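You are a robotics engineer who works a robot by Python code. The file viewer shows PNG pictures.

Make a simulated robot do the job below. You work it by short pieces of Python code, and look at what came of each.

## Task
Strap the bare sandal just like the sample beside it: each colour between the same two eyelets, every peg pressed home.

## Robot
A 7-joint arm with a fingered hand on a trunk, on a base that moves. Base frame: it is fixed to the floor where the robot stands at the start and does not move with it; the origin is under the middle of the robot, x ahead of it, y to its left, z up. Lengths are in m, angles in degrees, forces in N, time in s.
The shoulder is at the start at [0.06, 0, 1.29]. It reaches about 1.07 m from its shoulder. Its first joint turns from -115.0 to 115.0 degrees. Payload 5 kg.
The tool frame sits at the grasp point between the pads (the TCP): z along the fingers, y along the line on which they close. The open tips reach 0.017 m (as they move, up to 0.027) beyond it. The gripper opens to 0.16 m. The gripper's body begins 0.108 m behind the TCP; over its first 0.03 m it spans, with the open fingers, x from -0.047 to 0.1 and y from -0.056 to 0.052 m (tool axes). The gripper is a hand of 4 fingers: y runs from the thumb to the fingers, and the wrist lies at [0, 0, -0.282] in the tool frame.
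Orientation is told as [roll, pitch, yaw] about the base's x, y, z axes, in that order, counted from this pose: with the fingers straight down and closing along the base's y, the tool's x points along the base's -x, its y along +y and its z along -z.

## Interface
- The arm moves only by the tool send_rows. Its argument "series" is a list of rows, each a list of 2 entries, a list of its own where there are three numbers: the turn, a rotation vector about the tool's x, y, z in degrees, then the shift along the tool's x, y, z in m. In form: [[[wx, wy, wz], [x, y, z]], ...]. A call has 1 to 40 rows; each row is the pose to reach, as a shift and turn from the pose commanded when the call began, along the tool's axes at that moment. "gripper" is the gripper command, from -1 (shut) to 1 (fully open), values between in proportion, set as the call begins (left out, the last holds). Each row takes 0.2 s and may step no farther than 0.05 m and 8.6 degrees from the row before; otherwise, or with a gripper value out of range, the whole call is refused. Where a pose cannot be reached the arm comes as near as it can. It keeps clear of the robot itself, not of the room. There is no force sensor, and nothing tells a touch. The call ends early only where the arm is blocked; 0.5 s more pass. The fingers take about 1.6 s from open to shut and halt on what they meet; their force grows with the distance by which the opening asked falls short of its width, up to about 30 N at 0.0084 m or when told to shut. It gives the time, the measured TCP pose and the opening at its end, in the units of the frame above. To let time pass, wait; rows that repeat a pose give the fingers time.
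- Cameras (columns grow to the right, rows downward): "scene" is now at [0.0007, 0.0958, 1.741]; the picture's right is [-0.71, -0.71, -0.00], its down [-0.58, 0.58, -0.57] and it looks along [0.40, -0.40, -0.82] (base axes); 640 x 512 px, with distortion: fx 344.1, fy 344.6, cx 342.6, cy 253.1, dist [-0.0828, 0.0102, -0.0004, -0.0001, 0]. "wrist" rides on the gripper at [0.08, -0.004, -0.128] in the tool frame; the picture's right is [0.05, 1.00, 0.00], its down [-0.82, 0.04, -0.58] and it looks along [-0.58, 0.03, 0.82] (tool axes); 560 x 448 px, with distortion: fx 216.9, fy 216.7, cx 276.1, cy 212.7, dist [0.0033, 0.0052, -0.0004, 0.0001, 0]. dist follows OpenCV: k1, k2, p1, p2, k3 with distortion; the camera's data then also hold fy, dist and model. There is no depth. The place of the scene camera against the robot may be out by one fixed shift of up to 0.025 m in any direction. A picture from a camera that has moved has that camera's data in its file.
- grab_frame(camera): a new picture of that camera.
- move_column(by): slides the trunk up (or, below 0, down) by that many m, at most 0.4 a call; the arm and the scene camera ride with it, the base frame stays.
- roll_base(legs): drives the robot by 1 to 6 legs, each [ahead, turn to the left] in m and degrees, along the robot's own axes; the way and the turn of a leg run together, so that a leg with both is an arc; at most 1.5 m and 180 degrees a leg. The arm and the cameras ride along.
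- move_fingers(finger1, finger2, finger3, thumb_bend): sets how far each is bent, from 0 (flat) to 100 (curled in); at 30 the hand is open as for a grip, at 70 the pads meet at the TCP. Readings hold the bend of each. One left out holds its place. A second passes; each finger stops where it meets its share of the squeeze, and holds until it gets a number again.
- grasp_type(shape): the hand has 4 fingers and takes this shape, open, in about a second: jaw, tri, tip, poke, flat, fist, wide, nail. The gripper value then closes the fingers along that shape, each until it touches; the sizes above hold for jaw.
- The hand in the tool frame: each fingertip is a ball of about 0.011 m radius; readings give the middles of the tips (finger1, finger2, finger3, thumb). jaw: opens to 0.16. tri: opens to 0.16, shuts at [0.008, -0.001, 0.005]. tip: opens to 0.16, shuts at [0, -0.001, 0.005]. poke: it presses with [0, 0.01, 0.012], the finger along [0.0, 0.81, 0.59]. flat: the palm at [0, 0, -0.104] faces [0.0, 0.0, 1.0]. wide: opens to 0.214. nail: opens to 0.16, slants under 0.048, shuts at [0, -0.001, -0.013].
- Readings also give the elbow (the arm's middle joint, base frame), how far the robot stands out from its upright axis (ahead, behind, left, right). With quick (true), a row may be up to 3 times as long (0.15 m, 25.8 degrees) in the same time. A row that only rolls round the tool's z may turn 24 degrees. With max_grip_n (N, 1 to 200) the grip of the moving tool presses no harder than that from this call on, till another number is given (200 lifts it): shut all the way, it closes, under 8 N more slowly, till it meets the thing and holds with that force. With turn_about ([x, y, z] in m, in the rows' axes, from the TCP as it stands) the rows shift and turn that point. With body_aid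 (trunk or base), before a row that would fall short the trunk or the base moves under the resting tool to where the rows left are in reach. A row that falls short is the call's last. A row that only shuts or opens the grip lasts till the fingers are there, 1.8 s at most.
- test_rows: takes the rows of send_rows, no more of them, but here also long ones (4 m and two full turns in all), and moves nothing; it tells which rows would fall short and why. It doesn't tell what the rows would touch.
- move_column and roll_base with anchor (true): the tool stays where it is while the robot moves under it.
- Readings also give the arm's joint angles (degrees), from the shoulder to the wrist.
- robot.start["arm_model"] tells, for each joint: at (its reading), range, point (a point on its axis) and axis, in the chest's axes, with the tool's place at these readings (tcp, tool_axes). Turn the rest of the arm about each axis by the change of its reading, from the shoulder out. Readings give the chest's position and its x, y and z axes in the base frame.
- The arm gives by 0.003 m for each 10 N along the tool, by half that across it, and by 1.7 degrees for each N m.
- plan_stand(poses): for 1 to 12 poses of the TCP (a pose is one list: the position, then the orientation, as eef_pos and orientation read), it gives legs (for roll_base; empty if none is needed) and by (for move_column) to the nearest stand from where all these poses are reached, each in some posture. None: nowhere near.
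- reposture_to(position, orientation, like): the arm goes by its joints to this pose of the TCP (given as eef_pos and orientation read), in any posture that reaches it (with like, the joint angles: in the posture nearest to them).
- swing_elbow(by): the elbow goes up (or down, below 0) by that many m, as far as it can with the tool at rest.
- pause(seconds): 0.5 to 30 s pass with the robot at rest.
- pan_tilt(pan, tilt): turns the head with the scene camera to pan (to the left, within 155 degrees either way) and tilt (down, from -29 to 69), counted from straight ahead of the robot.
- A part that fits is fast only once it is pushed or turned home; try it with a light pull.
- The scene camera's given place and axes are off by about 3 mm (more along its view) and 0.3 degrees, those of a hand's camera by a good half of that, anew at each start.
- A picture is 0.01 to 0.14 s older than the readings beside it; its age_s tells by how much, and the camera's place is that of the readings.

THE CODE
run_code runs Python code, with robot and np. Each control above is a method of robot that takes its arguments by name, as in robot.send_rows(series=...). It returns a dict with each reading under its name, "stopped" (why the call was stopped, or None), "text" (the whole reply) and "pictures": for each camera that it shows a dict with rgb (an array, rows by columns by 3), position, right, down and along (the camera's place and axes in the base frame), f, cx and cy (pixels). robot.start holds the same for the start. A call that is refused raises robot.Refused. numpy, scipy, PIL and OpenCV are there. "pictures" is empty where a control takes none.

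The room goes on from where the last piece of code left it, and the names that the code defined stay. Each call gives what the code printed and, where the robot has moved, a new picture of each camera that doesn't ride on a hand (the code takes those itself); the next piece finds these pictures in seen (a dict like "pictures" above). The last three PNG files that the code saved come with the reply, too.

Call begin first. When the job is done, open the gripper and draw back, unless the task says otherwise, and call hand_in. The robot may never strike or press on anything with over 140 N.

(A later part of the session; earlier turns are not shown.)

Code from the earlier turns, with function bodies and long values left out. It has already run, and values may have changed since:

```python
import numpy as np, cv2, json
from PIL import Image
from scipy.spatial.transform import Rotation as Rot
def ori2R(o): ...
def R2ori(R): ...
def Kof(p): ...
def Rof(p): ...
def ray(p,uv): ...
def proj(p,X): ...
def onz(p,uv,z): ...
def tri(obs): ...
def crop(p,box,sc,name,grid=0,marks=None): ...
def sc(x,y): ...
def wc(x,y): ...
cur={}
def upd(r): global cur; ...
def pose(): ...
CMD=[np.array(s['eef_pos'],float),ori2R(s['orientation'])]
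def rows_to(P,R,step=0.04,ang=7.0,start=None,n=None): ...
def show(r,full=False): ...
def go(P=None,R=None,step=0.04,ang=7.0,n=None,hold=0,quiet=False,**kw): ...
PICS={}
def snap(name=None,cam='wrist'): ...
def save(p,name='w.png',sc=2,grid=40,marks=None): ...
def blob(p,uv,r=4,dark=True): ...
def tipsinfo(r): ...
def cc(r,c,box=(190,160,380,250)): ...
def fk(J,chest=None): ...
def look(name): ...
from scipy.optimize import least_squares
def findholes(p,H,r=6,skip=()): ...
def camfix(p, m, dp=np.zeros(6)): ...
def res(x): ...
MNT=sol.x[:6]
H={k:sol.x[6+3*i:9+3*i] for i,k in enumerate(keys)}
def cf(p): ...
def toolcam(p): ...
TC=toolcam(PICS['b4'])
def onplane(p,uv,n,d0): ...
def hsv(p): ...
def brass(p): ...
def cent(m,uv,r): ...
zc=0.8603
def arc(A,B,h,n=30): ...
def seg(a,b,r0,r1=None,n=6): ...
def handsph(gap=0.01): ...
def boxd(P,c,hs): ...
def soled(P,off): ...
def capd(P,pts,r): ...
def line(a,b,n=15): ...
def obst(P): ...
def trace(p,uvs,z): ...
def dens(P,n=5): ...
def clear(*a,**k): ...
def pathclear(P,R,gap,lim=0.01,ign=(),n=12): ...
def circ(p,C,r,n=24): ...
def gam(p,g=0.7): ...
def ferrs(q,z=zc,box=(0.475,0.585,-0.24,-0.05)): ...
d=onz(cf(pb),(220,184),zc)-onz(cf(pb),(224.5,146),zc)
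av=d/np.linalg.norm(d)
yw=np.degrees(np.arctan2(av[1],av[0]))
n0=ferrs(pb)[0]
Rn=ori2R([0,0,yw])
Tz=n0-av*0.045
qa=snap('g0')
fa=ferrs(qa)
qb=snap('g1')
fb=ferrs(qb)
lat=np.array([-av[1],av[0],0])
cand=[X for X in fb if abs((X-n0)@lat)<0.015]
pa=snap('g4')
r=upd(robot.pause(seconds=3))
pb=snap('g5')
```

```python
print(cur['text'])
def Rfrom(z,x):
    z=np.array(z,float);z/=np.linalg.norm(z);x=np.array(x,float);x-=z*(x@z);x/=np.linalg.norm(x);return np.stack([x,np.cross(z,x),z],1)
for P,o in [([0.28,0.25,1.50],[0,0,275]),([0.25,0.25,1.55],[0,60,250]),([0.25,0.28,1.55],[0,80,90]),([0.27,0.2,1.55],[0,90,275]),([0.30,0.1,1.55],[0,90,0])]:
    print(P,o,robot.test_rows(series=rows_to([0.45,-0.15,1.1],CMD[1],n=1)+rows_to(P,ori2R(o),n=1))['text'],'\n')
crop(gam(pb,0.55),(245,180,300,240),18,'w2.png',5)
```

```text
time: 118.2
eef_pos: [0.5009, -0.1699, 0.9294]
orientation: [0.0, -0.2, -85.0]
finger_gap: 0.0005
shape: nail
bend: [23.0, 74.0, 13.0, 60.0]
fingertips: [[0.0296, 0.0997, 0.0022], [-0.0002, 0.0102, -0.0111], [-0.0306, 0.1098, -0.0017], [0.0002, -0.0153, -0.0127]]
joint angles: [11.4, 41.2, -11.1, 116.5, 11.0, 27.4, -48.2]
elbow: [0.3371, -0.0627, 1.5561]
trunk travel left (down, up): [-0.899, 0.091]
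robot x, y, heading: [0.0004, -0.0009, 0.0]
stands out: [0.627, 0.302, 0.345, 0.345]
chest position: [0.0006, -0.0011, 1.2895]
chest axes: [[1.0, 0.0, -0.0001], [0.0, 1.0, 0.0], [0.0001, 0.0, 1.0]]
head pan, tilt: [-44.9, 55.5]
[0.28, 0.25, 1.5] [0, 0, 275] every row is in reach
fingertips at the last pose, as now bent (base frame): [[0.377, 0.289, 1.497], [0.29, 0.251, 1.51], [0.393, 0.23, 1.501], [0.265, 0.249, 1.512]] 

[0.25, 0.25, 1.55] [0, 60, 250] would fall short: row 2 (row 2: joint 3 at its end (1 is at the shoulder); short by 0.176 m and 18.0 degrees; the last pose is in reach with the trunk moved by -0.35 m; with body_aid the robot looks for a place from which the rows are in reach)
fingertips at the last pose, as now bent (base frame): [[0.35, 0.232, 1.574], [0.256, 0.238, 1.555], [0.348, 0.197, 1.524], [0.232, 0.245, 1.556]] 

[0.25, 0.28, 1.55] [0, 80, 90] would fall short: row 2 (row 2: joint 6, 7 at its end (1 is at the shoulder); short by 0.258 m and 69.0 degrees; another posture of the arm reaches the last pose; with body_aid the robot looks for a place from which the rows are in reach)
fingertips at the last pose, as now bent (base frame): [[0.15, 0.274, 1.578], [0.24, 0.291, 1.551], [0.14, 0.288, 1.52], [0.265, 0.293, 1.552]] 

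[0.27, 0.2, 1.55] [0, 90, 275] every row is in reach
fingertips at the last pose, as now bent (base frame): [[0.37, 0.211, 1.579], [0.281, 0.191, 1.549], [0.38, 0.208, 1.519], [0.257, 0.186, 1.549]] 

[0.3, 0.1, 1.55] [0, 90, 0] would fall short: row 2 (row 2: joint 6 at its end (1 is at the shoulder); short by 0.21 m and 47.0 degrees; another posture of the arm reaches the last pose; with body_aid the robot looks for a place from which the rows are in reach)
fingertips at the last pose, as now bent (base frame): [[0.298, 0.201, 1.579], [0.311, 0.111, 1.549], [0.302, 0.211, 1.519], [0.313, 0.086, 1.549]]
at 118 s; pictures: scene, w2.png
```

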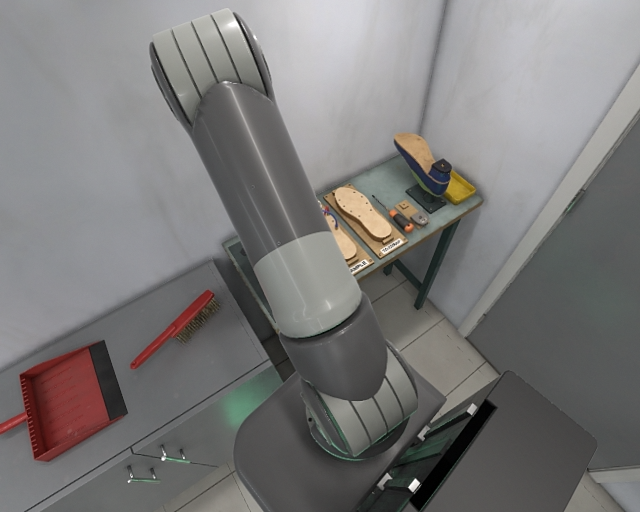

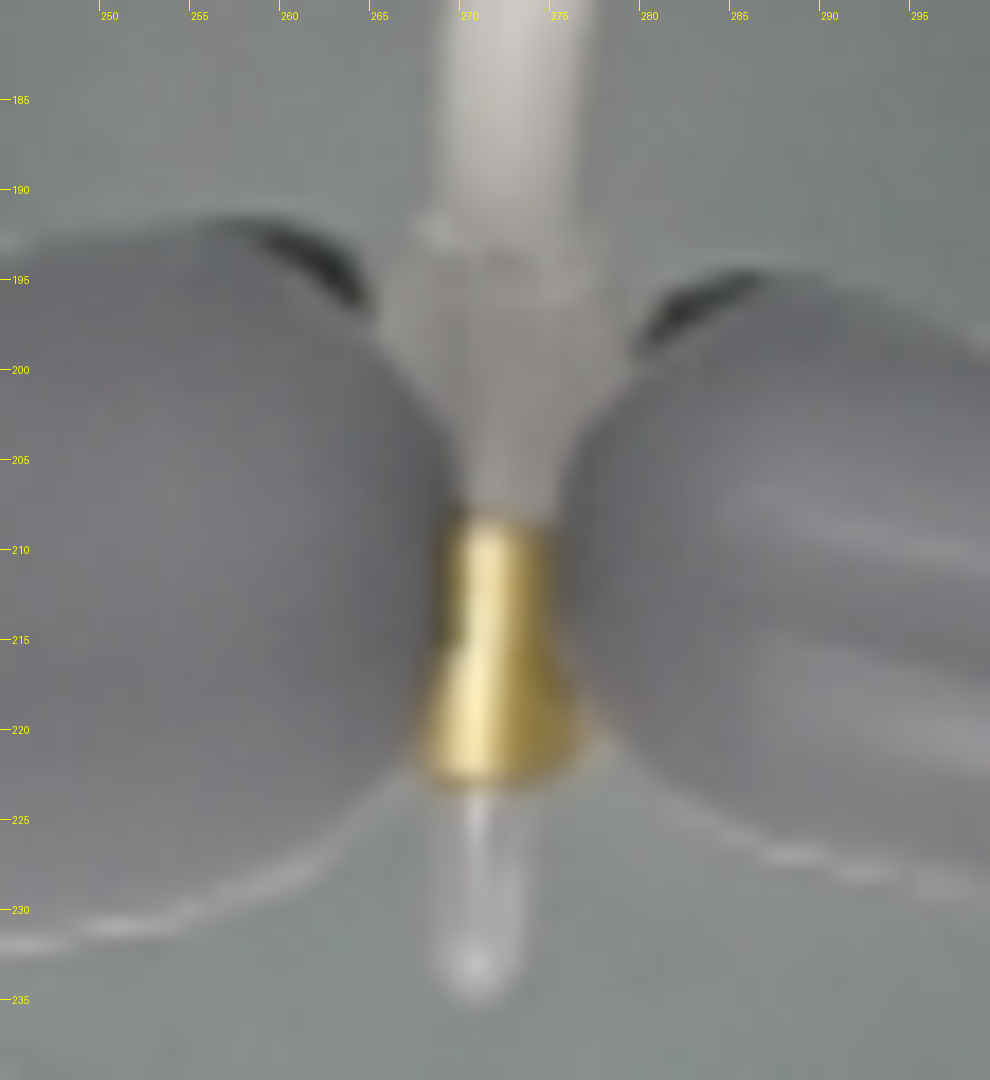

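```python
CN=np.array([0,0,-0.012])
def goc(C,R,cp=None,**kw):
    cp=CN if cp is None else cp
    R=ori2R(R) if np.shape(R)==(3,) else R
    return go(np.array(C)-R@cp,R,**kw)
print(robot.test_rows(series=rows_to([0.52,-0.125,0.9],ori2R([0,0,345]),n=1)+rows_to([0.52,-0.125,0.856],ori2R([0,-32,345]),n=1))['text'])
go([0.53,-0.128,0.90],[0,0,345],ang=5)
Cm=np.array([0.53,-0.128,0.8678])
goc(Cm,[0,0,345],step=0.008); tipsinfo(cur)
ims=[crop(gam(look('h0')),(220,130,360,250),4,None,10)]
for pt in (-15,-30):
    goc(Cm,[0,pt,345],ang=2.5); tipsinfo(cur); ims.append(crop(gam(snap('h%d'%pt)),(220,130,360,250),4,None,10))
goc(Cm+[0,0,0.03],[0,-30,345],step=0.006); tipsinfo(cur); ims.append(crop(gam(look('h4')),(220,130,360,250),4,None,10))
Image.fromarray(np.vstack([np.hstack(ims[:2]),np.hstack(ims[2:])])).save('w2.png'); save(PICS['h4'])
```

```text
every row is in reach
fingertips at the last pose, as now bent (base frame): [[0.523, -0.022, 0.838], [0.517, -0.114, 0.865], [0.572, -0.025, 0.873], [0.51, -0.138, 0.867]]
t 121.4 pos [0.5304, -0.1279, 0.8992] ori [-0.2, 0.0, -15.1] gap 0.0005 stop None | err mm [ 0.4  0.1 -0.8] [-0.2  0.1 -0.1] J [17.8, 45.7, 3.2, 112.4, -13.1, 25.6, -90.8]
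t 123.4 pos [0.5305, -0.1297, 0.8559] ori [-0.1, 0.0, -15.4] gap 0.0005 stop None | err mm [ 0.5 -1.7  0.1] [-0.1  0.  -0.4] J [17.6, 51.7, 2.8, 110.2, -12.7, 21.2, -89.0]
nail gap 0.0005 bend [23.0, 74.0, 14.0, 60.0] [[0.0296, 0.0997, 0.0022], [-0.0002, 0.0102, -0.0111], [-0.03, 0.1089, -0.0019], [0.0002, -0.0153, -0.0127]]
t 124.1 pos [0.5304, -0.1295, 0.8558] ori [-0.1, 0.0, -15.4] gap 0.0005 stop None | err mm [ 0.4 -1.5  0. ] [-0.1  0.  -0.4] J [17.6, 51.7, 2.8, 110.2, -12.7, 21.1, -89.0]
t 125.8 pos [0.533, -0.1287, 0.856] ori [-0.2, -15.2, -15.0] gap 0.0005 stop None | err mm [ 0.   0.1 -0.2] [-0.2 -0.1 -0.1] J [13.7, 49.4, -1.5, 122.1, -5.9, -7.8, -79.7]
nail gap 0.0005 bend [23.0, 74.0, 14.0, 60.0] [[0.0296, 0.0997, 0.0022], [-0.0002, 0.0102, -0.0111], [-0.03, 0.1089, -0.0019], [0.0002, -0.0153, -0.0127]]
t 127.3 pos [0.5358, -0.1304, 0.8581] ori [0.3, -29.9, -15.3] gap 0.0005 stop None | err mm [ 0.  -0.8  0.7] [ 0.3  0.  -0.2] J [10.9, 52.2, -4.4, 130.2, 5.2, -37.3, -73.4]
nail gap 0.0005 bend [23.0, 74.0, 14.0, 60.0] [[0.0296, 0.0997, 0.0022], [-0.0002, 0.0102, -0.0111], [-0.03, 0.1089, -0.0019], [0.0002, -0.0153, -0.0127]]
t 129.2 pos [0.5365, -0.1292, 0.8858] ori [-0.1, -30.3, -15.2] gap 0.0003 stop None | err mm [ 0.7  0.4 -1.6] [-0.2 -0.3 -0.3] J [10.5, 47.3, -4.5, 132.6, 5.0, -34.9, -74.6]
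nail gap 0.0003 bend [23.0, 74.0, 14.0, 60.0] [[0.0296, 0.0997, 0.0022], [-0.0002, 0.0102, -0.0111], [-0.03, 0.1089, -0.0019], [0.0002, -0.0153, -0.0127]]
t 130.1 pos [0.5367, -0.1292, 0.8855] ori [-0.1, -30.3, -15.2] gap 0.0003 stop None | err mm [ 0.9  0.4 -1.9] [-0.2 -0.3 -0.3] J [10.5, 47.3, -4.5, 132.6, 5.0, -34.9, -74.6]
at 131 s; pictures: scene, w2.png, w.png
```

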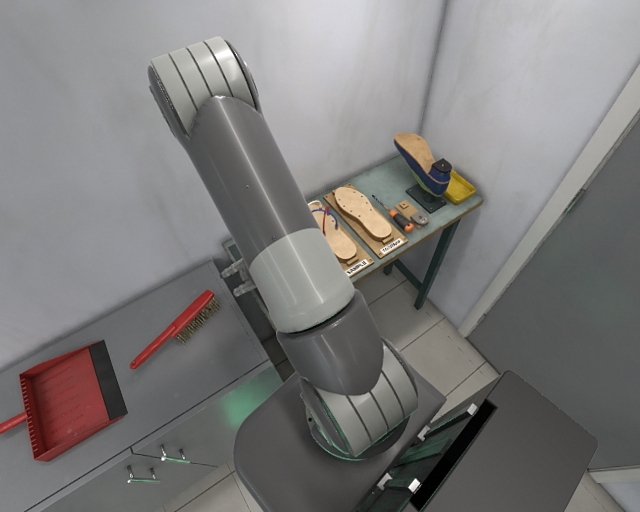

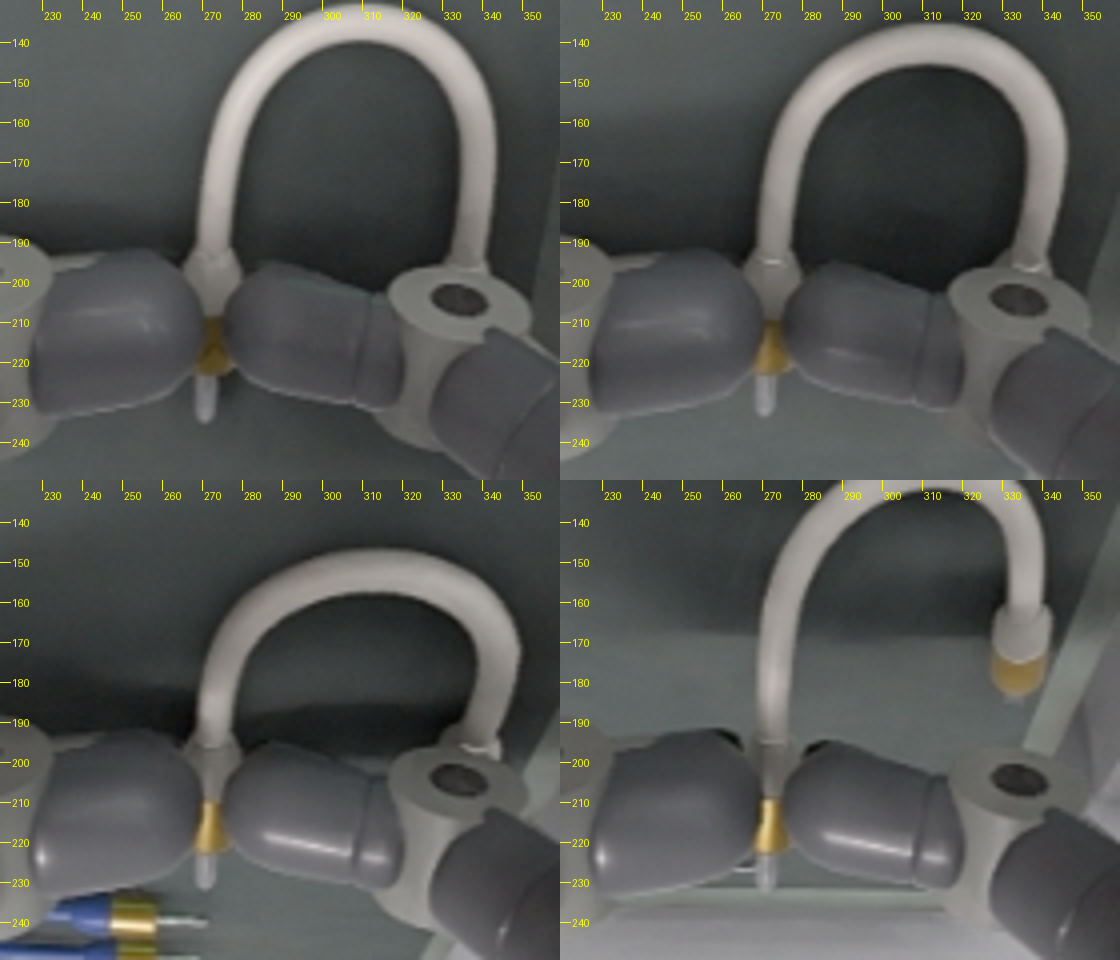

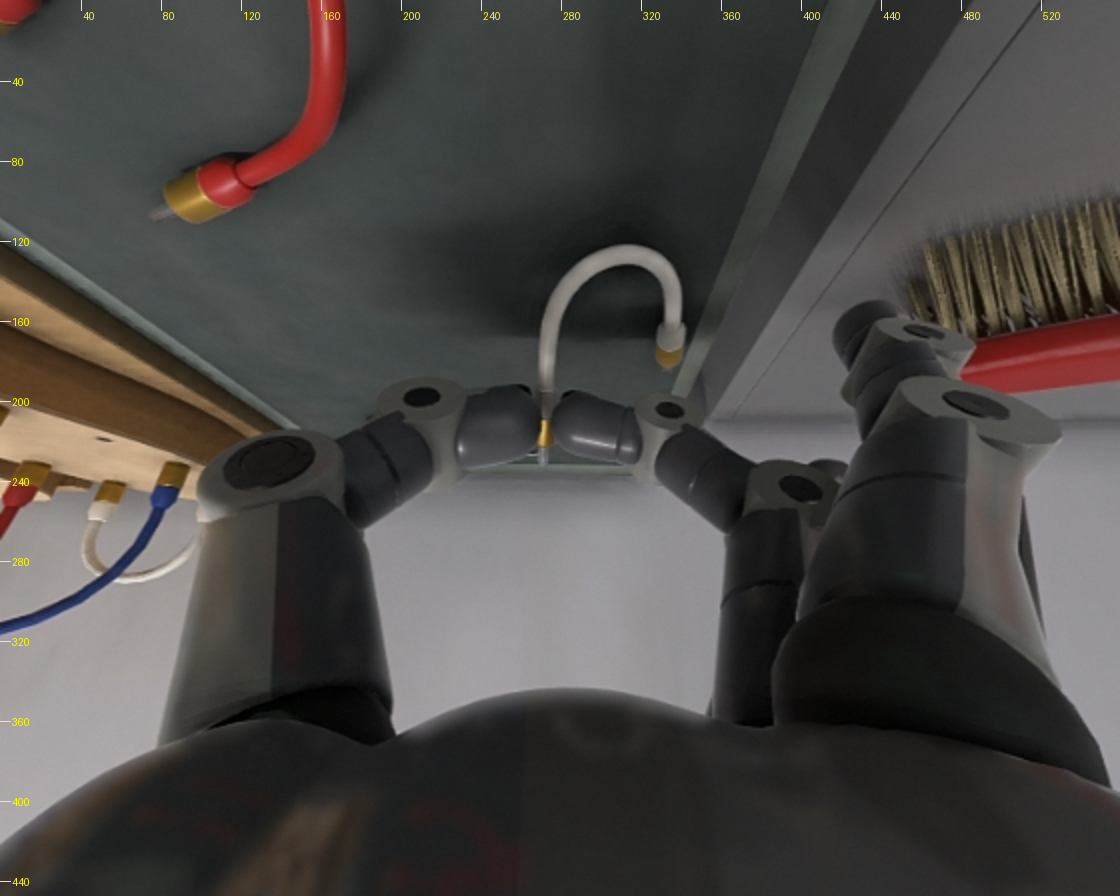

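```python
goc(Cm,[0,-30,345],step=0.008)
goc(Cm+[0,0,-0.0005],[0,-38,345],ang=2,max_grip_n=1.5,hold=4); tipsinfo(cur)
ims=[crop(gam(look('h5')),(220,130,360,250),4,None,10)]
go(max_grip_n=5,hold=4); tipsinfo(cur); ims.append(crop(gam(snap('h6')),(220,130,360,250),4,None,10))
goc(Cm+[0,0,0.035],[0,-38,345],step=0.006); tipsinfo(cur); ims.append(crop(gam(look('h7')),(220,130,360,250),4,None,10))
goc(Cm+[0,-0.03,0.06],[0,0,345],step=0.01); tipsinfo(cur); ims.append(crop(gam(look('h8')),(220,130,360,250),4,None,10))
Image.fromarray(np.vstack([np.hstack(ims[:2]),np.hstack(ims[2:])])).save('w2.png')
crop(gam(PICS['h8'],0.55),(245,180,300,240),18,'w3.png',5)
```

```text
t 131.8 pos [0.5364, -0.1308, 0.8571] ori [0.0, -30.3, -15.2] gap 0.0004 stop None | err mm [ 0.6 -1.2 -0.3] [-0.1 -0.3 -0.2] J [10.6, 52.3, -4.5, 130.3, 5.9, -38.1, -73.6]
t 133.7 pos [0.5368, -0.1304, 0.8577] ori [0.0, -37.9, -15.3] gap 0.0006 stop None | err mm [-0.3 -0.5 -0.1] [ 0.   0.1 -0.3] J [12.0, 55.8, -3.0, 132.9, 12.9, -54.4, -71.8]
nail gap 0.0006 bend [8.0, 74.0, 5.0, 60.0] [[0.0302, 0.117, -0.0087], [-0.0002, 0.0102, -0.0111], [-0.0296, 0.1187, -0.0099], [0.0002, -0.0153, -0.0127]]
t 134.3 pos [0.5368, -0.1305, 0.8577] ori [0.0, -37.9, -15.3] gap 0.0006 stop None | err mm [-0.3 -0.6 -0.1] [ 0.   0.1 -0.3] J [12.0, 55.8, -3.0, 132.9, 12.9, -54.3, -71.8]
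t 135.4 pos [0.5368, -0.1305, 0.8577] ori [0.0, -37.9, -15.3] gap 0.0007 stop None | err mm [-0.3 -0.6 -0.1] [ 0.   0.1 -0.3] J [12.0, 55.8, -3.0, 132.9, 12.9, -54.3, -71.8]
nail gap 0.0007 bend [22.0, 74.0, 15.0, 60.0] [[0.0301, 0.1008, 0.0014], [-0.0002, 0.0102, -0.0111], [-0.0297, 0.1086, -0.0008], [0.0002, -0.0153, -0.0127]]
t 137.0 pos [0.5372, -0.1299, 0.8931] ori [0.0, -37.9, -15.3] gap 0.0008 stop None | err mm [ 0.1  0.  -0.2] [ 0.   0.1 -0.3] J [11.3, 49.7, -3.7, 135.9, 11.3, -50.6, -72.4]
nail gap 0.0008 bend [22.0, 74.0, 15.0, 60.0] [[0.0294, 0.1012, 0.0032], [0.0, 0.0107, -0.0112], [-0.0302, 0.1064, -0.0008], [0.0002, -0.0153, -0.0127]]
t 137.9 pos [0.5374, -0.13, 0.8927] ori [0.0, -37.9, -15.3] gap 0.0008 stop None | err mm [ 0.3 -0.1 -0.6] [ 0.   0.1 -0.3] J [11.3, 49.7, -3.7, 135.9, 11.4, -50.6, -72.4]
t 139.5 pos [0.5313, -0.1572, 0.9157] ori [-0.2, -0.2, -14.7] gap 0.0008 stop None | err mm [ 1.3  0.8 -0.1] [-0.2 -0.1  0.3] J [24.1, 44.5, 6.7, 111.7, -19.0, 28.1, -90.9]
nail gap 0.0008 bend [22.0, 74.0, 15.0, 86.0] [[0.0294, 0.1012, 0.0032], [-0.0004, 0.0105, -0.0105], [-0.0302, 0.1064, -0.0008], [-0.0005, -0.0146, -0.0136]]
t 140.3 pos [0.531, -0.1578, 0.9167] ori [-0.2, -0.2, -14.8] gap 0.0008 stop None | err mm [1.  0.2 0.9] [-0.2 -0.1  0.2] J [24.2, 44.4, 6.7, 111.7, -19.0, 28.1, -90.9]
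at 140 s; pictures: scene, w2.png, w3.png
```

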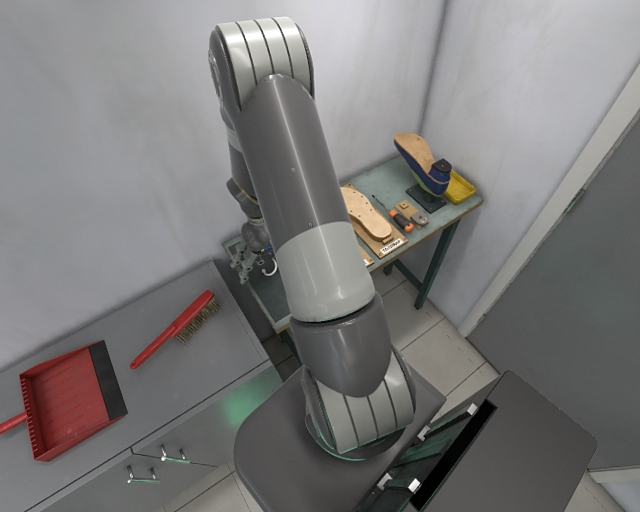

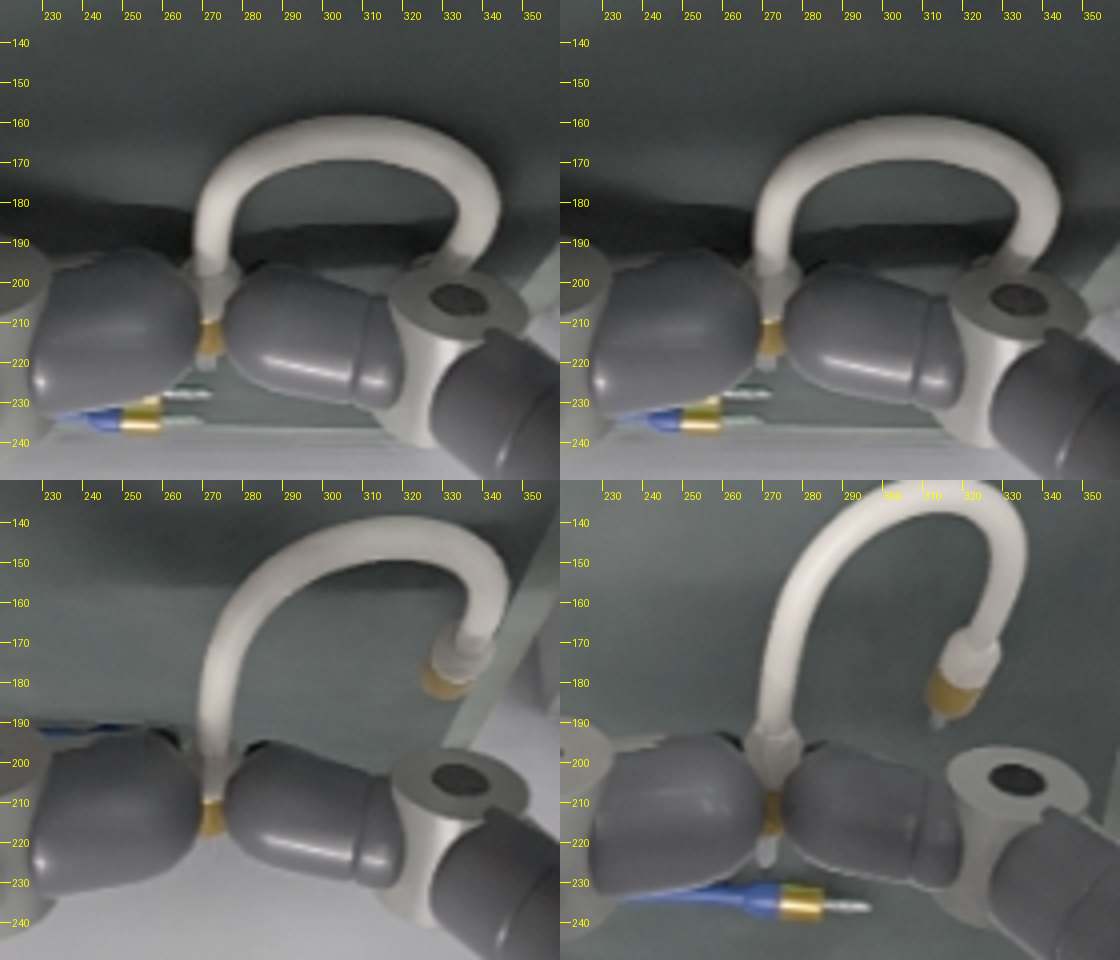

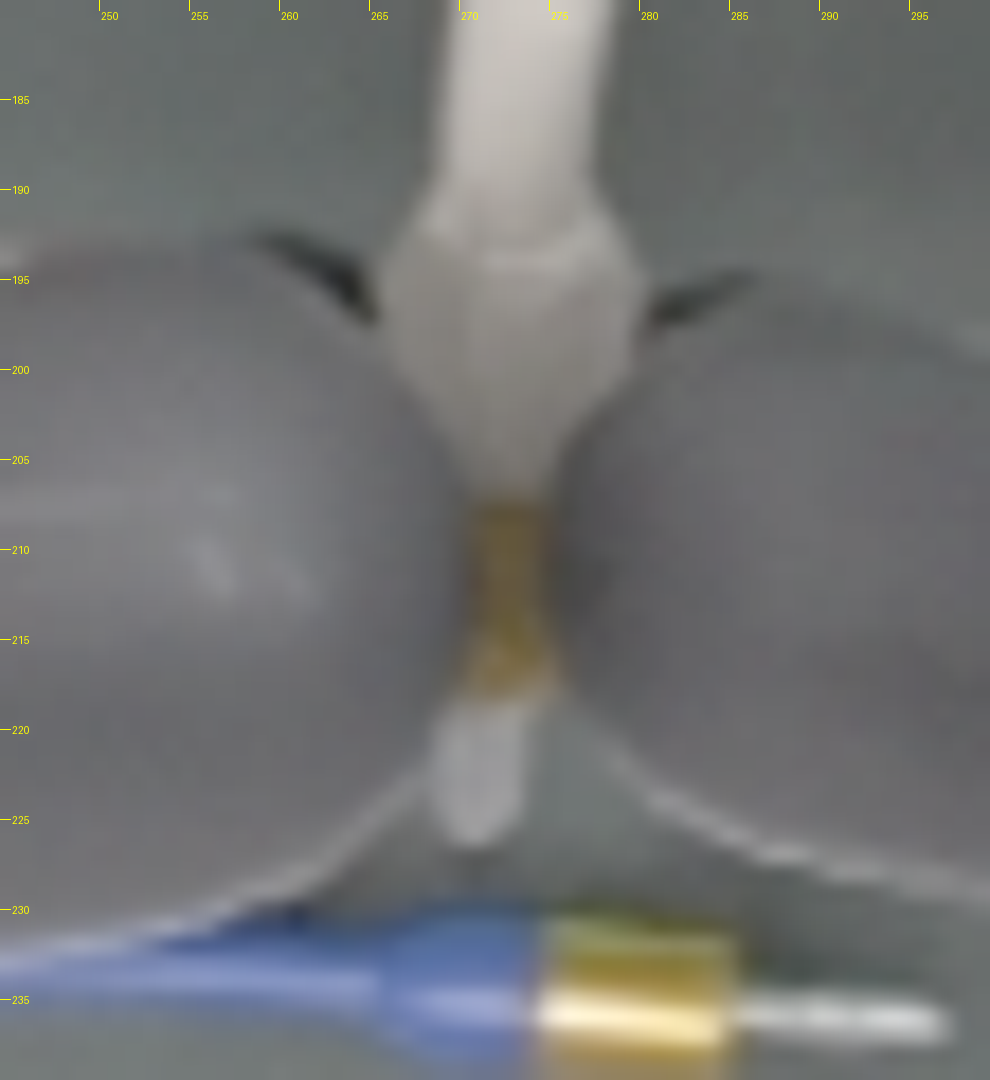

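```python
p=look('h9'); crop(gam(p,0.55),(245,180,300,240),12,'w3.png',5); tipsinfo(cur)
for nm,uv,x in [('f2 dip',(334.5,204.5),.011),('f2 pip',(400,244),.012),('th dip',(210.5,198.5),.013),('th pip',(134,231),.015),('f1 dip',(462,165),.041),('f1 pip',(487,202),.042)]:
    print(nm,onplane(TC,uv,[1,0,0],x).round(4))
SHAPE=['nail']
_hs=handsph
def handsph(gap=0.01):
    S=_hs(gap)
    if SHAPE[0]=='nail':
        e=(gap-0.003)/2
        S['f2']=np.array(seg([0,.012+e,-.012],[0,.038+e,-.021],.0105,n=4)+seg([0,.038+e,-.021],[0,.06+e*.6,-.054],.0125,.014)+seg([0,.06+e*.6,-.054],[0,.045,-.105],.014))
        S['th']=np.array(seg([0,-.014-e,-.013],[0,-.037-e,-.023],.0125,n=4)+seg([0,-.037-e,-.023],[0,-.06-e*.6,-.056],.0145,.017)+seg([0,-.06-e*.6,-.056],[0,-.04,-.105],.017))
    for k,x in(('f1',.03),('f3',-.03)):
        S[k]=np.vstack([S[k],np.array(seg([x,.10,.002],[x,.085,-.026],.011,n=4)+seg([x,.085,-.026],[x,.067,-.063],.013)+seg([x,.067,-.063],[x,.045,-.105],.014))])
    return S
for k in ('redC','blueP','blueC'): pass
for hole in('L1','R1'):
 for yaw in (171,185,195,205):
  for el in (28,35):
    R=ori2R([0,90-el,yaw]); C=H[hole]+[0,0,0.0145]
    print(hole,yaw,el,clear(C-R@np.array([0,0,-0.0055]),R,0.003,0.012))
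```

```text
t 140.9 pos [0.531, -0.1578, 0.9167] ori [-0.2, -0.2, -14.8] gap 0.0008 stop None | err mm [1.  0.2 0.9] [-0.2 -0.1  0.2] J [24.2, 44.4, 6.7, 111.7, -19.0, 28.1, -90.9]
nail gap 0.0008 bend [22.0, 74.0, 15.0, 86.0] [[0.0294, 0.1012, 0.0032], [-0.0004, 0.0105, -0.0105], [-0.0302, 0.1064, -0.0008], [-0.0005, -0.0146, -0.0136]]
f2 dip [ 0.011   0.0365 -0.0208]
f2 pip [ 0.012   0.0596 -0.0544]
th dip [ 0.013  -0.0356 -0.0234]
th pip [ 0.015  -0.0604 -0.056 ]
f1 dip [ 0.041   0.0926 -0.0267]
f1 pip [ 0.042   0.0741 -0.0642]
L1 171 28 [(-8.4, 'f3', 'sole'), (-8.1, 'th', 'sstraps'), (2.2, 'f3', 'boards'), (5.7, 'th', 'sole'), (7.0, 'f3', 'bench'), (7.1, 'f2', 'sole'), (7.4, 'f3', 'shaft')]
L1 171 35 [(-10.0, 'th', 'sstraps'), (-5.4, 'f3', 'sole'), (3.1, 'f3', 'boards'), (6.5, 'th', 'sole'), (7.8, 'f2', 'sole'), (8.1, 'f3', 'bench'), (9.5, 'f3', 'shaft')]
L1 185 28 [(-1.8, 'f3', 'sole'), (1.5, 'f3', 'boards'), (5.6, 'th', 'sole'), (7.0, 'f3', 'bench'), (7.1, 'f2', 'sole'), (7.9, 'th', 'sstraps')]
L1 185 35 [(1.8, 'f3', 'sole'), (2.9, 'f3', 'boards'), (6.4, 'th', 'sole'), (6.5, 'th', 'sstraps'), (7.8, 'f2', 'sole'), (8.1, 'f3', 'bench')]
L1 195 28 [(-0.4, 'f3', 'boards'), (3.3, 'f3', 'sole'), (5.6, 'th', 'sole'), (7.0, 'f3', 'bench'), (7.1, 'f2', 'sole')]
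L1 195 35 [(1.1, 'f3', 'boards'), (5.8, 'f3', 'sole'), (6.4, 'th', 'sole'), (7.8, 'f2', 'sole'), (8.1, 'f3', 'bench')]
L1 205 28 [(-0.7, 'f3', 'boards'), (5.6, 'th', 'sole'), (6.7, 'f3', 'sole'), (7.0, 'f3', 'bench'), (7.1, 'f2', 'sole'), (7.7, 'f1', 'wall')]
L1 205 35 [(0.4, 'f3', 'boards'), (4.8, 'f1', 'wall'), (6.4, 'th', 'sole'), (7.8, 'f2', 'sole'), (8.1, 'f3', 'bench'), (10.2, 'f3', 'sole')]
R1 171 28 [(5.7, 'th', 'sole'), (7.0, 'f3', 'bench'), (7.2, 'f2', 'sole')]
R1 171 35 [(6.4, 'th', 'sole'), (7.9, 'f2', 'sole'), (8.2, 'f3', 'bench')]
R1 185 28 [(5.7, 'th', 'sole'), (7.0, 'f3', 'bench'), (7.3, 'f2', 'sole')]
R1 185 35 [(6.4, 'th', 'sole'), (8.0, 'f2', 'sole'), (8.2, 'f3', 'bench')]
R1 195 28 [(5.7, 'th', 'sole'), (7.0, 'f3', 'bench'), (7.4, 'f2', 'sole')]
R1 195 35 [(6.4, 'th', 'sole'), (8.0, 'f2', 'sole'), (8.2, 'f3', 'bench')]
R1 205 28 [(-4.9, 'wrist', 'shoe'), (5.7, 'th', 'sole'), (7.0, 'f3', 'bench'), (7.6, 'f2', 'sole'), (8.2, 'f1', 'wall')]
R1 205 35 [(5.3, 'f1', 'wall'), (6.4, 'th', 'sole'), (8.2, 'f2', 'sole'), (8.2, 'f3', 'bench')]
at 141 s; pictures: scene, w3.png
```

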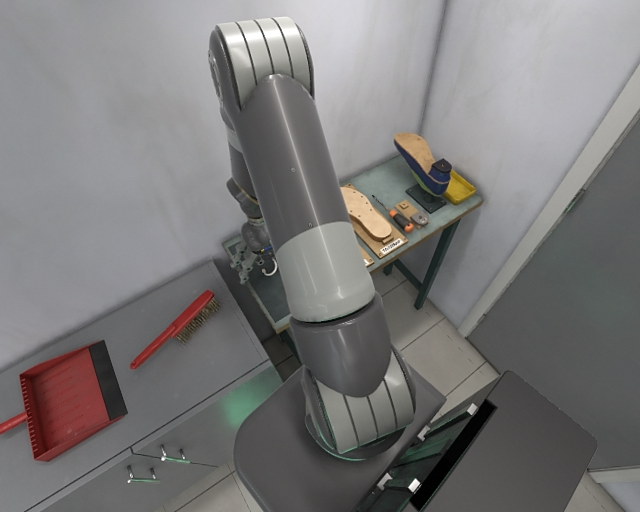

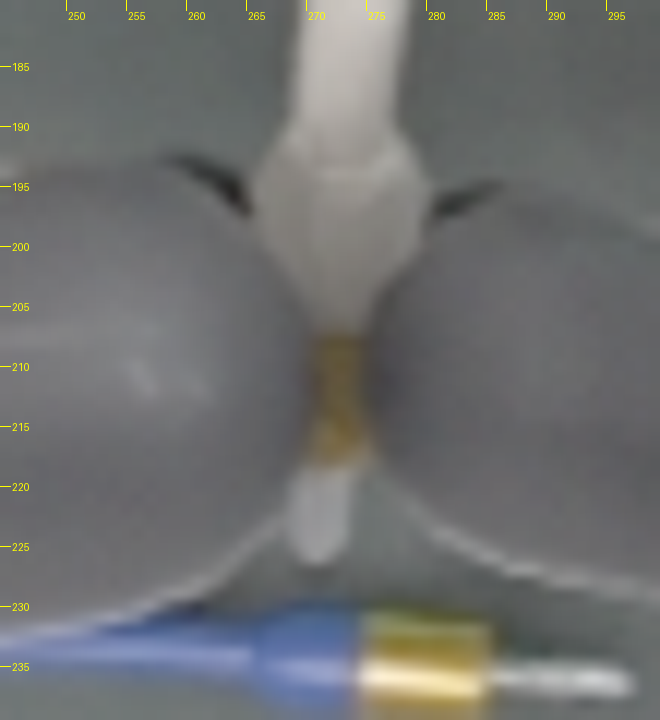

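```python
def gosafe(P,R,gap=0.01,lim=0.012,ign=(),**kw):
    R=ori2R(R) if np.shape(R)==(3,) else R
    w=pathclear(P,R,gap,lim,ign)
    if w: raise Exception('close: %s'%w)
    return go(P,R,**kw)
gosafe([0.50,-0.19,1.02],[0,0,270],0.003,step=0.03,ang=6)
gosafe([0.50,-0.30,1.06],[0,20,195],0.003,step=0.03,ang=6)
gosafe([0.54,-0.48,1.03],[0,55,193],0.003,step=0.03,ang=6)
gosafe([0.572,-0.475,0.945],[0,64,193],0.003,step=0.02,ang=4)
p=look('i0'); tipsinfo(cur); save(p); crop(gam(p,0.8),(220,140,360,290),7,'w3.png',10,marks=proj(cf(p),list(H.values())))
```

```text
t 143.9 pos [0.5002, -0.1902, 1.0201] ori [0.0, 0.1, -89.8] gap 0.0007 stop None | err mm [ 0.2 -0.2  0.1] [0.1 0.  0.2] J [13.4, 30.4, -11.9, 116.1, 0.7, 40.0, -43.2]
t 147.1 pos [0.5003, -0.3004, 1.0586] ori [0.1, 20.3, -164.8] gap 0.0004 stop None | err mm [ 0.3 -0.4 -1.4] [-0.  -0.3  0.2] J [29.4, 27.7, -16.1, 116.9, 36.9, 39.9, -17.7]
t 149.3 pos [0.5402, -0.48, 1.0315] ori [0.2, 55.0, -166.7] gap 0.0007 stop None | err mm [0.2 0.  1.5] [-0.1 -0.   0.1] J [65.7, 53.0, 1.8, 92.0, 58.7, 63.5, -64.0]
t 151.1 pos [0.5731, -0.4748, 0.9447] ori [-0.1, 64.0, -166.9] gap 0.0009 stop None | err mm [ 1.1  0.2 -0.3] [0.  0.  0.2] J [68.9, 68.6, 7.7, 83.4, 64.6, 65.7, -75.6]
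t 151.9 pos [0.573, -0.4748, 0.9444] ori [-0.1, 63.9, -167.1] gap 0.0009 stop None | err mm [ 1.   0.2 -0.6] [ 0.   0.1 -0. ] J [68.9, 68.6, 7.6, 83.6, 64.8, 65.5, -75.6]
nail gap 0.0009 bend [23.0, 74.0, 16.0, 86.0] [[0.0301, 0.0997, 0.0019], [0.0, 0.0098, -0.0119], [-0.0302, 0.1061, -0.0002], [-0.0005, -0.0148, -0.0144]]
at 152 s; pictures: scene, w.png, w3.png
```

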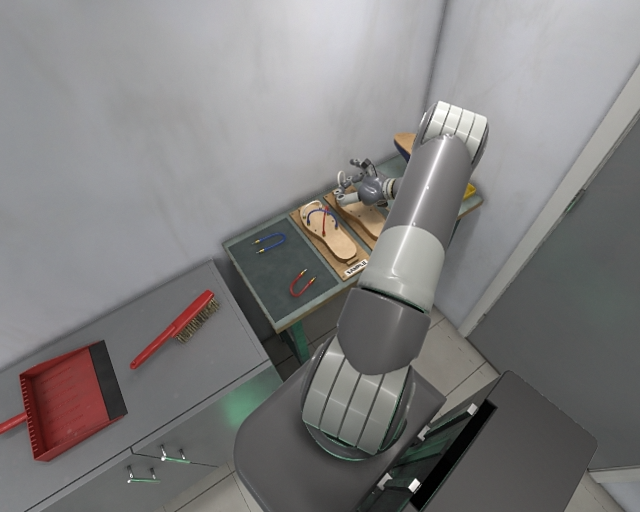

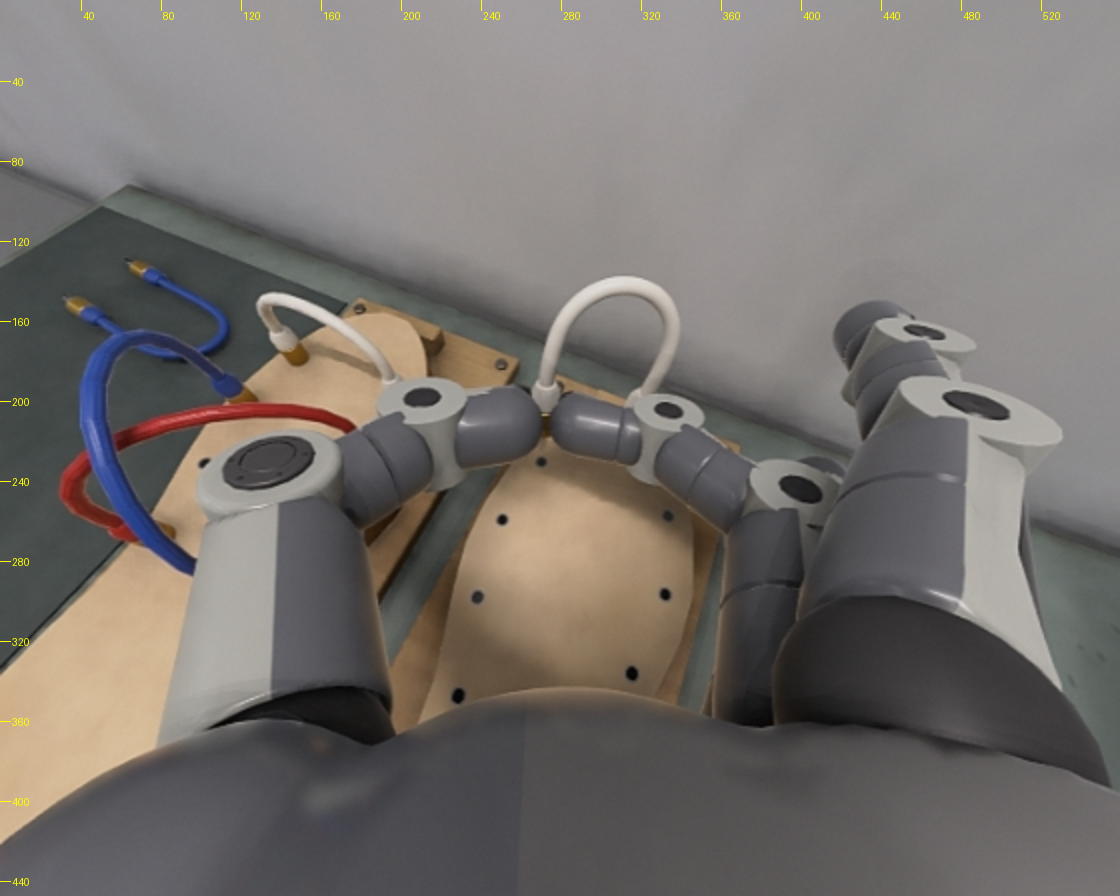

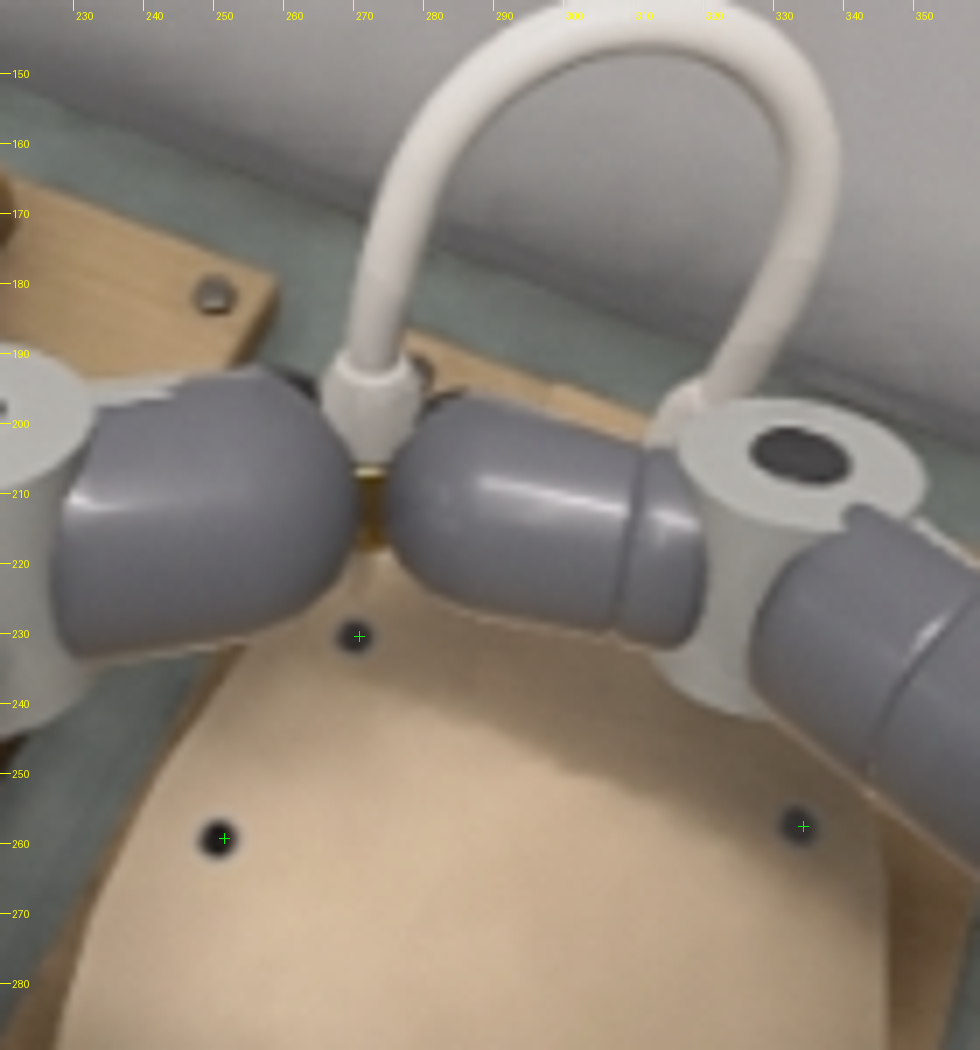

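```python
def pnp(p,skip=(),verbose=True):
    q0=cf(p); ob=findholes(q0,H,4,skip)
    def rs(x):
        q=camfix(p,MNT,x); return np.concatenate([(proj(q,H[k])[0]-uv)/0.12 for k,uv in ob.items()]+[x[:3]/0.002,x[3:]/0.0006])
    sol=least_squares(rs,np.zeros(6),x_scale=0.001,loss='soft_l1'); x=sol.x
    q=camfix(p,MNT,x); P=p['tcp'][0]+x[3:]; R=Rot.from_rotvec(x[:3]).as_matrix()@p['tcp'][1]
    if verbose: print('  pnp',list(ob),'d mm',(x[3:]*1000).round(2),'deg',np.degrees(x[:3]).round(2),'max res',np.abs(sol.fun[:-6]*0.12).max().round(2) if ob else None)
    q['P']=P;q['R']=R
    return q
LP,LF,LB,RF,RC,RP=0.0135,0.012,0.010,0.00475,0.00275,0.0016
def pegfeat(x,off):
    # x: pivot (rad), s = distance pinch->ferrule bottom ; off: axis distance from ball line; ball centre cb
    ph,sf,off=x
    a=np.array([-np.cos(ph),0,np.sin(ph)]); n=np.array([np.sin(ph),0,np.cos(ph)])
    B=CB+n*off+a*sf
    pts=[B-a*(LF+LB)-n*RC,B-a*LF-n*RF,B-n*RF,B+a*(LP-RP)]
    v=proj(TC,pts)[:,1]; v[3]+=RP*217/np.linalg.norm(pts[3]-TC['position'])
    return v,B,a
CB=np.array([0,0,-0.0125])
def pegfit(vs,off0=0.0068,w=(0.3,1,1,1),so=0.0004):
    vs=np.array(vs,float); ok=~np.isnan(vs)
    f=lambda x:np.r_[((pegfeat(x,0)[0]-vs)*np.array(w))[ok]/0.4,(x[2]-off0)/so]
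    sol=least_squares(f,[0.2,0.01,off0],x_scale=[0.1,0.001,0.001]); v,B,a=pegfeat(sol.x,0)
    print('  pivot',np.degrees(sol.x[0]).round(1),'s',(sol.x[1]*1000).round(1),'off',(sol.x[2]*1000).round(1),'res',(v-vs).round(1))
    return B,a
pegfit([195.5,208.3,223.2,235.5]); pegfit([194,207.3,218.3,226.5]); B,a=pegfit([193.8,206.6,218,225.5])
crop(np.clip((p['rgb'].astype(float)-90)*2.5,0,255).astype(np.uint8),(255,200,290,240),22,'w3.png',5)
q=pnp(p)
tipc=B+a*(LP-RP); uv=proj(TC,tipc)[0]; print(tipc,uv, q['R']@a)
```

```text
pivot -3.7 s 12.5 off 6.8 res [-2.1  0.1  0.2 -0.1]
  pivot 13.3 s 12.0 off 6.8 res [-0.2 -0.2  0.5 -0.2]
  pivot 14.2 s 11.6 off 6.8 res [-0.4 -0.   0.2 -0.1]
  pnp ['R2', 'L3', 'L2'] d mm [ 0.37 -0.63 -0.45] deg [-0.   -0.02 -0.04] max res 0.05
[-0.02107143  0.         -0.00013402] [271.51925229 223.28641932] [-0.20041436 -0.04543859 -0.97865695]
at 152 s; pictures: w3.png
```

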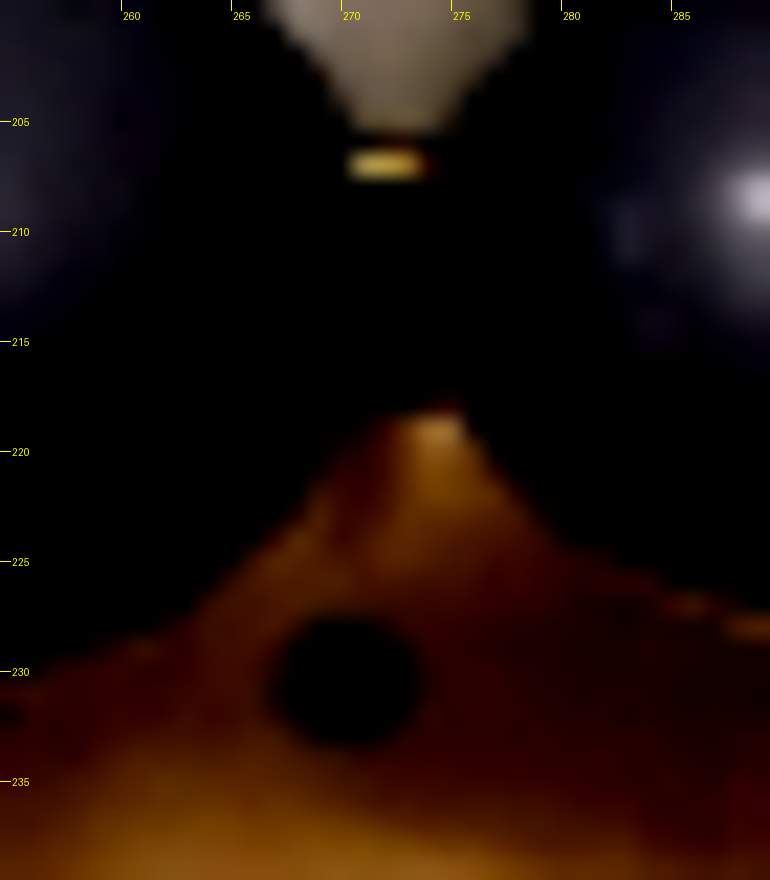

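```python
def findholes(p,H,r=6,skip=()):
    out={}
    g=p['rgb'][:,:,0].astype(float); gb=cv2.GaussianBlur(g,(0,0),1.2); bl=p['rgb'][:,:,2].astype(float)
    for k,X in H.items():
        if k in skip: continue
        uv=proj(p,X)[0]
        if not(12<uv[0]<548 and 12<uv[1]<436): continue
        rad=0.0025*217/np.linalg.norm(X-p['position'])
        x0,y0=int(round(uv[0])),int(round(uv[1]))
        w=gb[y0-r:y0+r+1,x0-r:x0+r+1]
        iy,ix=np.unravel_index(w.argmin(),w.shape)
        if ix in(0,2*r) or iy in (0,2*r): continue
        b=blob(p,(x0-r+ix,y0-r+iy),int(np.ceil(rad+2)))
        idx=[(int(round(b[1]+(rad+3)*np.sin(t))),int(round(b[0]+(rad+3)*np.cos(t)))) for t in np.linspace(0,6.28,16)]
        ring=np.array([g[i] for i in idx]); rb=np.array([bl[i] for i in idx])
        if ring.min()>70 and (ring-rb).min()>15 and np.median(ring)-w.min()>30 and ring.max()-ring.min()<0.7*(np.median(ring)-w.min()): out[k]=b
    return out
q=pnp(p)
def tip_from(uv,X):
    o,d=ray(TC,uv); return o+d*((X-o)@d)
TIP=tip_from((270.7,223.2),tipc); print(TIP)
for pt,h in ((70,0.0245),(70,0.0195),(66,0.017),(62,0.015)):
    R=ori2R([0,pt,194]); print(pt,h,clear(H['L1']+[0,0,h]-R@np.array([0,0,-0.0055]),R,0.003,0.01))
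def raydir(R):
    d=R@(TC['position']-TIP); return d/d[2]
Ri=ori2R([0,70,194])
def servo(target,R,name,n=2,tol=0.0003,tip=None,skip=(),**kw):
    tip=TIP if tip is None else tip
    go(target-R@tip+BIAS[0],R,step=0.01,ang=3,quiet=True,**kw)
    for i in range(n+1):
        p=look(name); q=pnp(p,skip); e=target-(q['P']+q['R']@tip); print('  tip err mm',(e*1000).round(2))
        BIAS[0]=CMD[0]+CMD[1]@tip-(q['P']+q['R']@tip)
        if np.linalg.norm(e)<tol or i==n: break
        go(CMD[0]+e,quiet=True)
    return p,q
BIAS=[np.zeros(3)]
p,q=servo(H['L1']+raydir(Ri)*0.0065,Ri,'i1',skip=('L1',))
crop(gam(p,0.8),(240,170,340,260),11,'w3.png',5,marks=proj(q,list(H.values())))
```

```text
pnp ['R3', 'R2', 'L4', 'L3', 'L2', 'L1'] d mm [ 0.37 -0.57 -0.32] deg [-0.02  0.   -0.06] max res 0.19
[-0.02104227 -0.00061741 -0.0001068 ]
70 0.0245 [(4.1, 'f3', 'sole'), (8.6, 'f3', 'boards')]
70 0.0195 [(0.8, 'f3', 'sole'), (3.6, 'f3', 'boards'), (9.6, 'th', 'sole')]
66 0.017 [(1.5, 'f3', 'boards'), (2.2, 'f3', 'sole'), (7.6, 'th', 'sole'), (9.0, 'f3', 'bench'), (9.2, 'f2', 'sole')]
62 0.015 [(0.2, 'f3', 'boards'), (3.1, 'f3', 'sole'), (6.1, 'th', 'sole'), (7.5, 'f3', 'bench'), (7.6, 'f2', 'sole')]
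t 153.6 pos [0.5776, -0.4726, 0.9154] ori [-0.2, 69.8, -166.6] gap 0.0009 stop None | err mm [0.9 0.4 0.4] [ 0.   0.2 -0.4] J [71.2, 76.2, 10.2, 78.0, 63.5, 70.2, -80.7]
  pnp ['R2', 'L3', 'L2'] d mm [-0.37 -0.23 -0.57] deg [-0.   -0.01  0.06] max res 0.05
  tip err mm [-0.42 -0.21  0.16]
t 154.7 pos [0.5776, -0.4726, 0.9152] ori [-0.2, 69.9, -166.1] gap 0.0009 stop None | err mm [1.3 0.6 0. ] [0.  0.1 0.1] J [71.1, 76.4, 10.0, 77.4, 62.7, 70.7, -80.3]
  pnp ['R2', 'L3', 'L2'] d mm [0.26 1.01 0.05] deg [ 0.02 -0.01 -0.03] max res 0.04
  tip err mm [-1.1  -1.42 -0.25]
t 155.7 pos [0.5763, -0.4741, 0.915] ori [-0.2, 69.9, -166.1] gap 0.0009 stop None | err mm [1.1 0.5 0.1] [0.  0.1 0.1] J [71.2, 76.5, 9.9, 77.1, 62.5, 70.9, -80.2]
  pnp ['R2', 'L3', 'L2'] d mm [-1.16 -0.07  0.02] deg [-0.04  0.03  0.04] max res 0.19
  tip err mm [ 1.63  1.2  -0.02]
at 156 s; pictures: scene, w3.png
```

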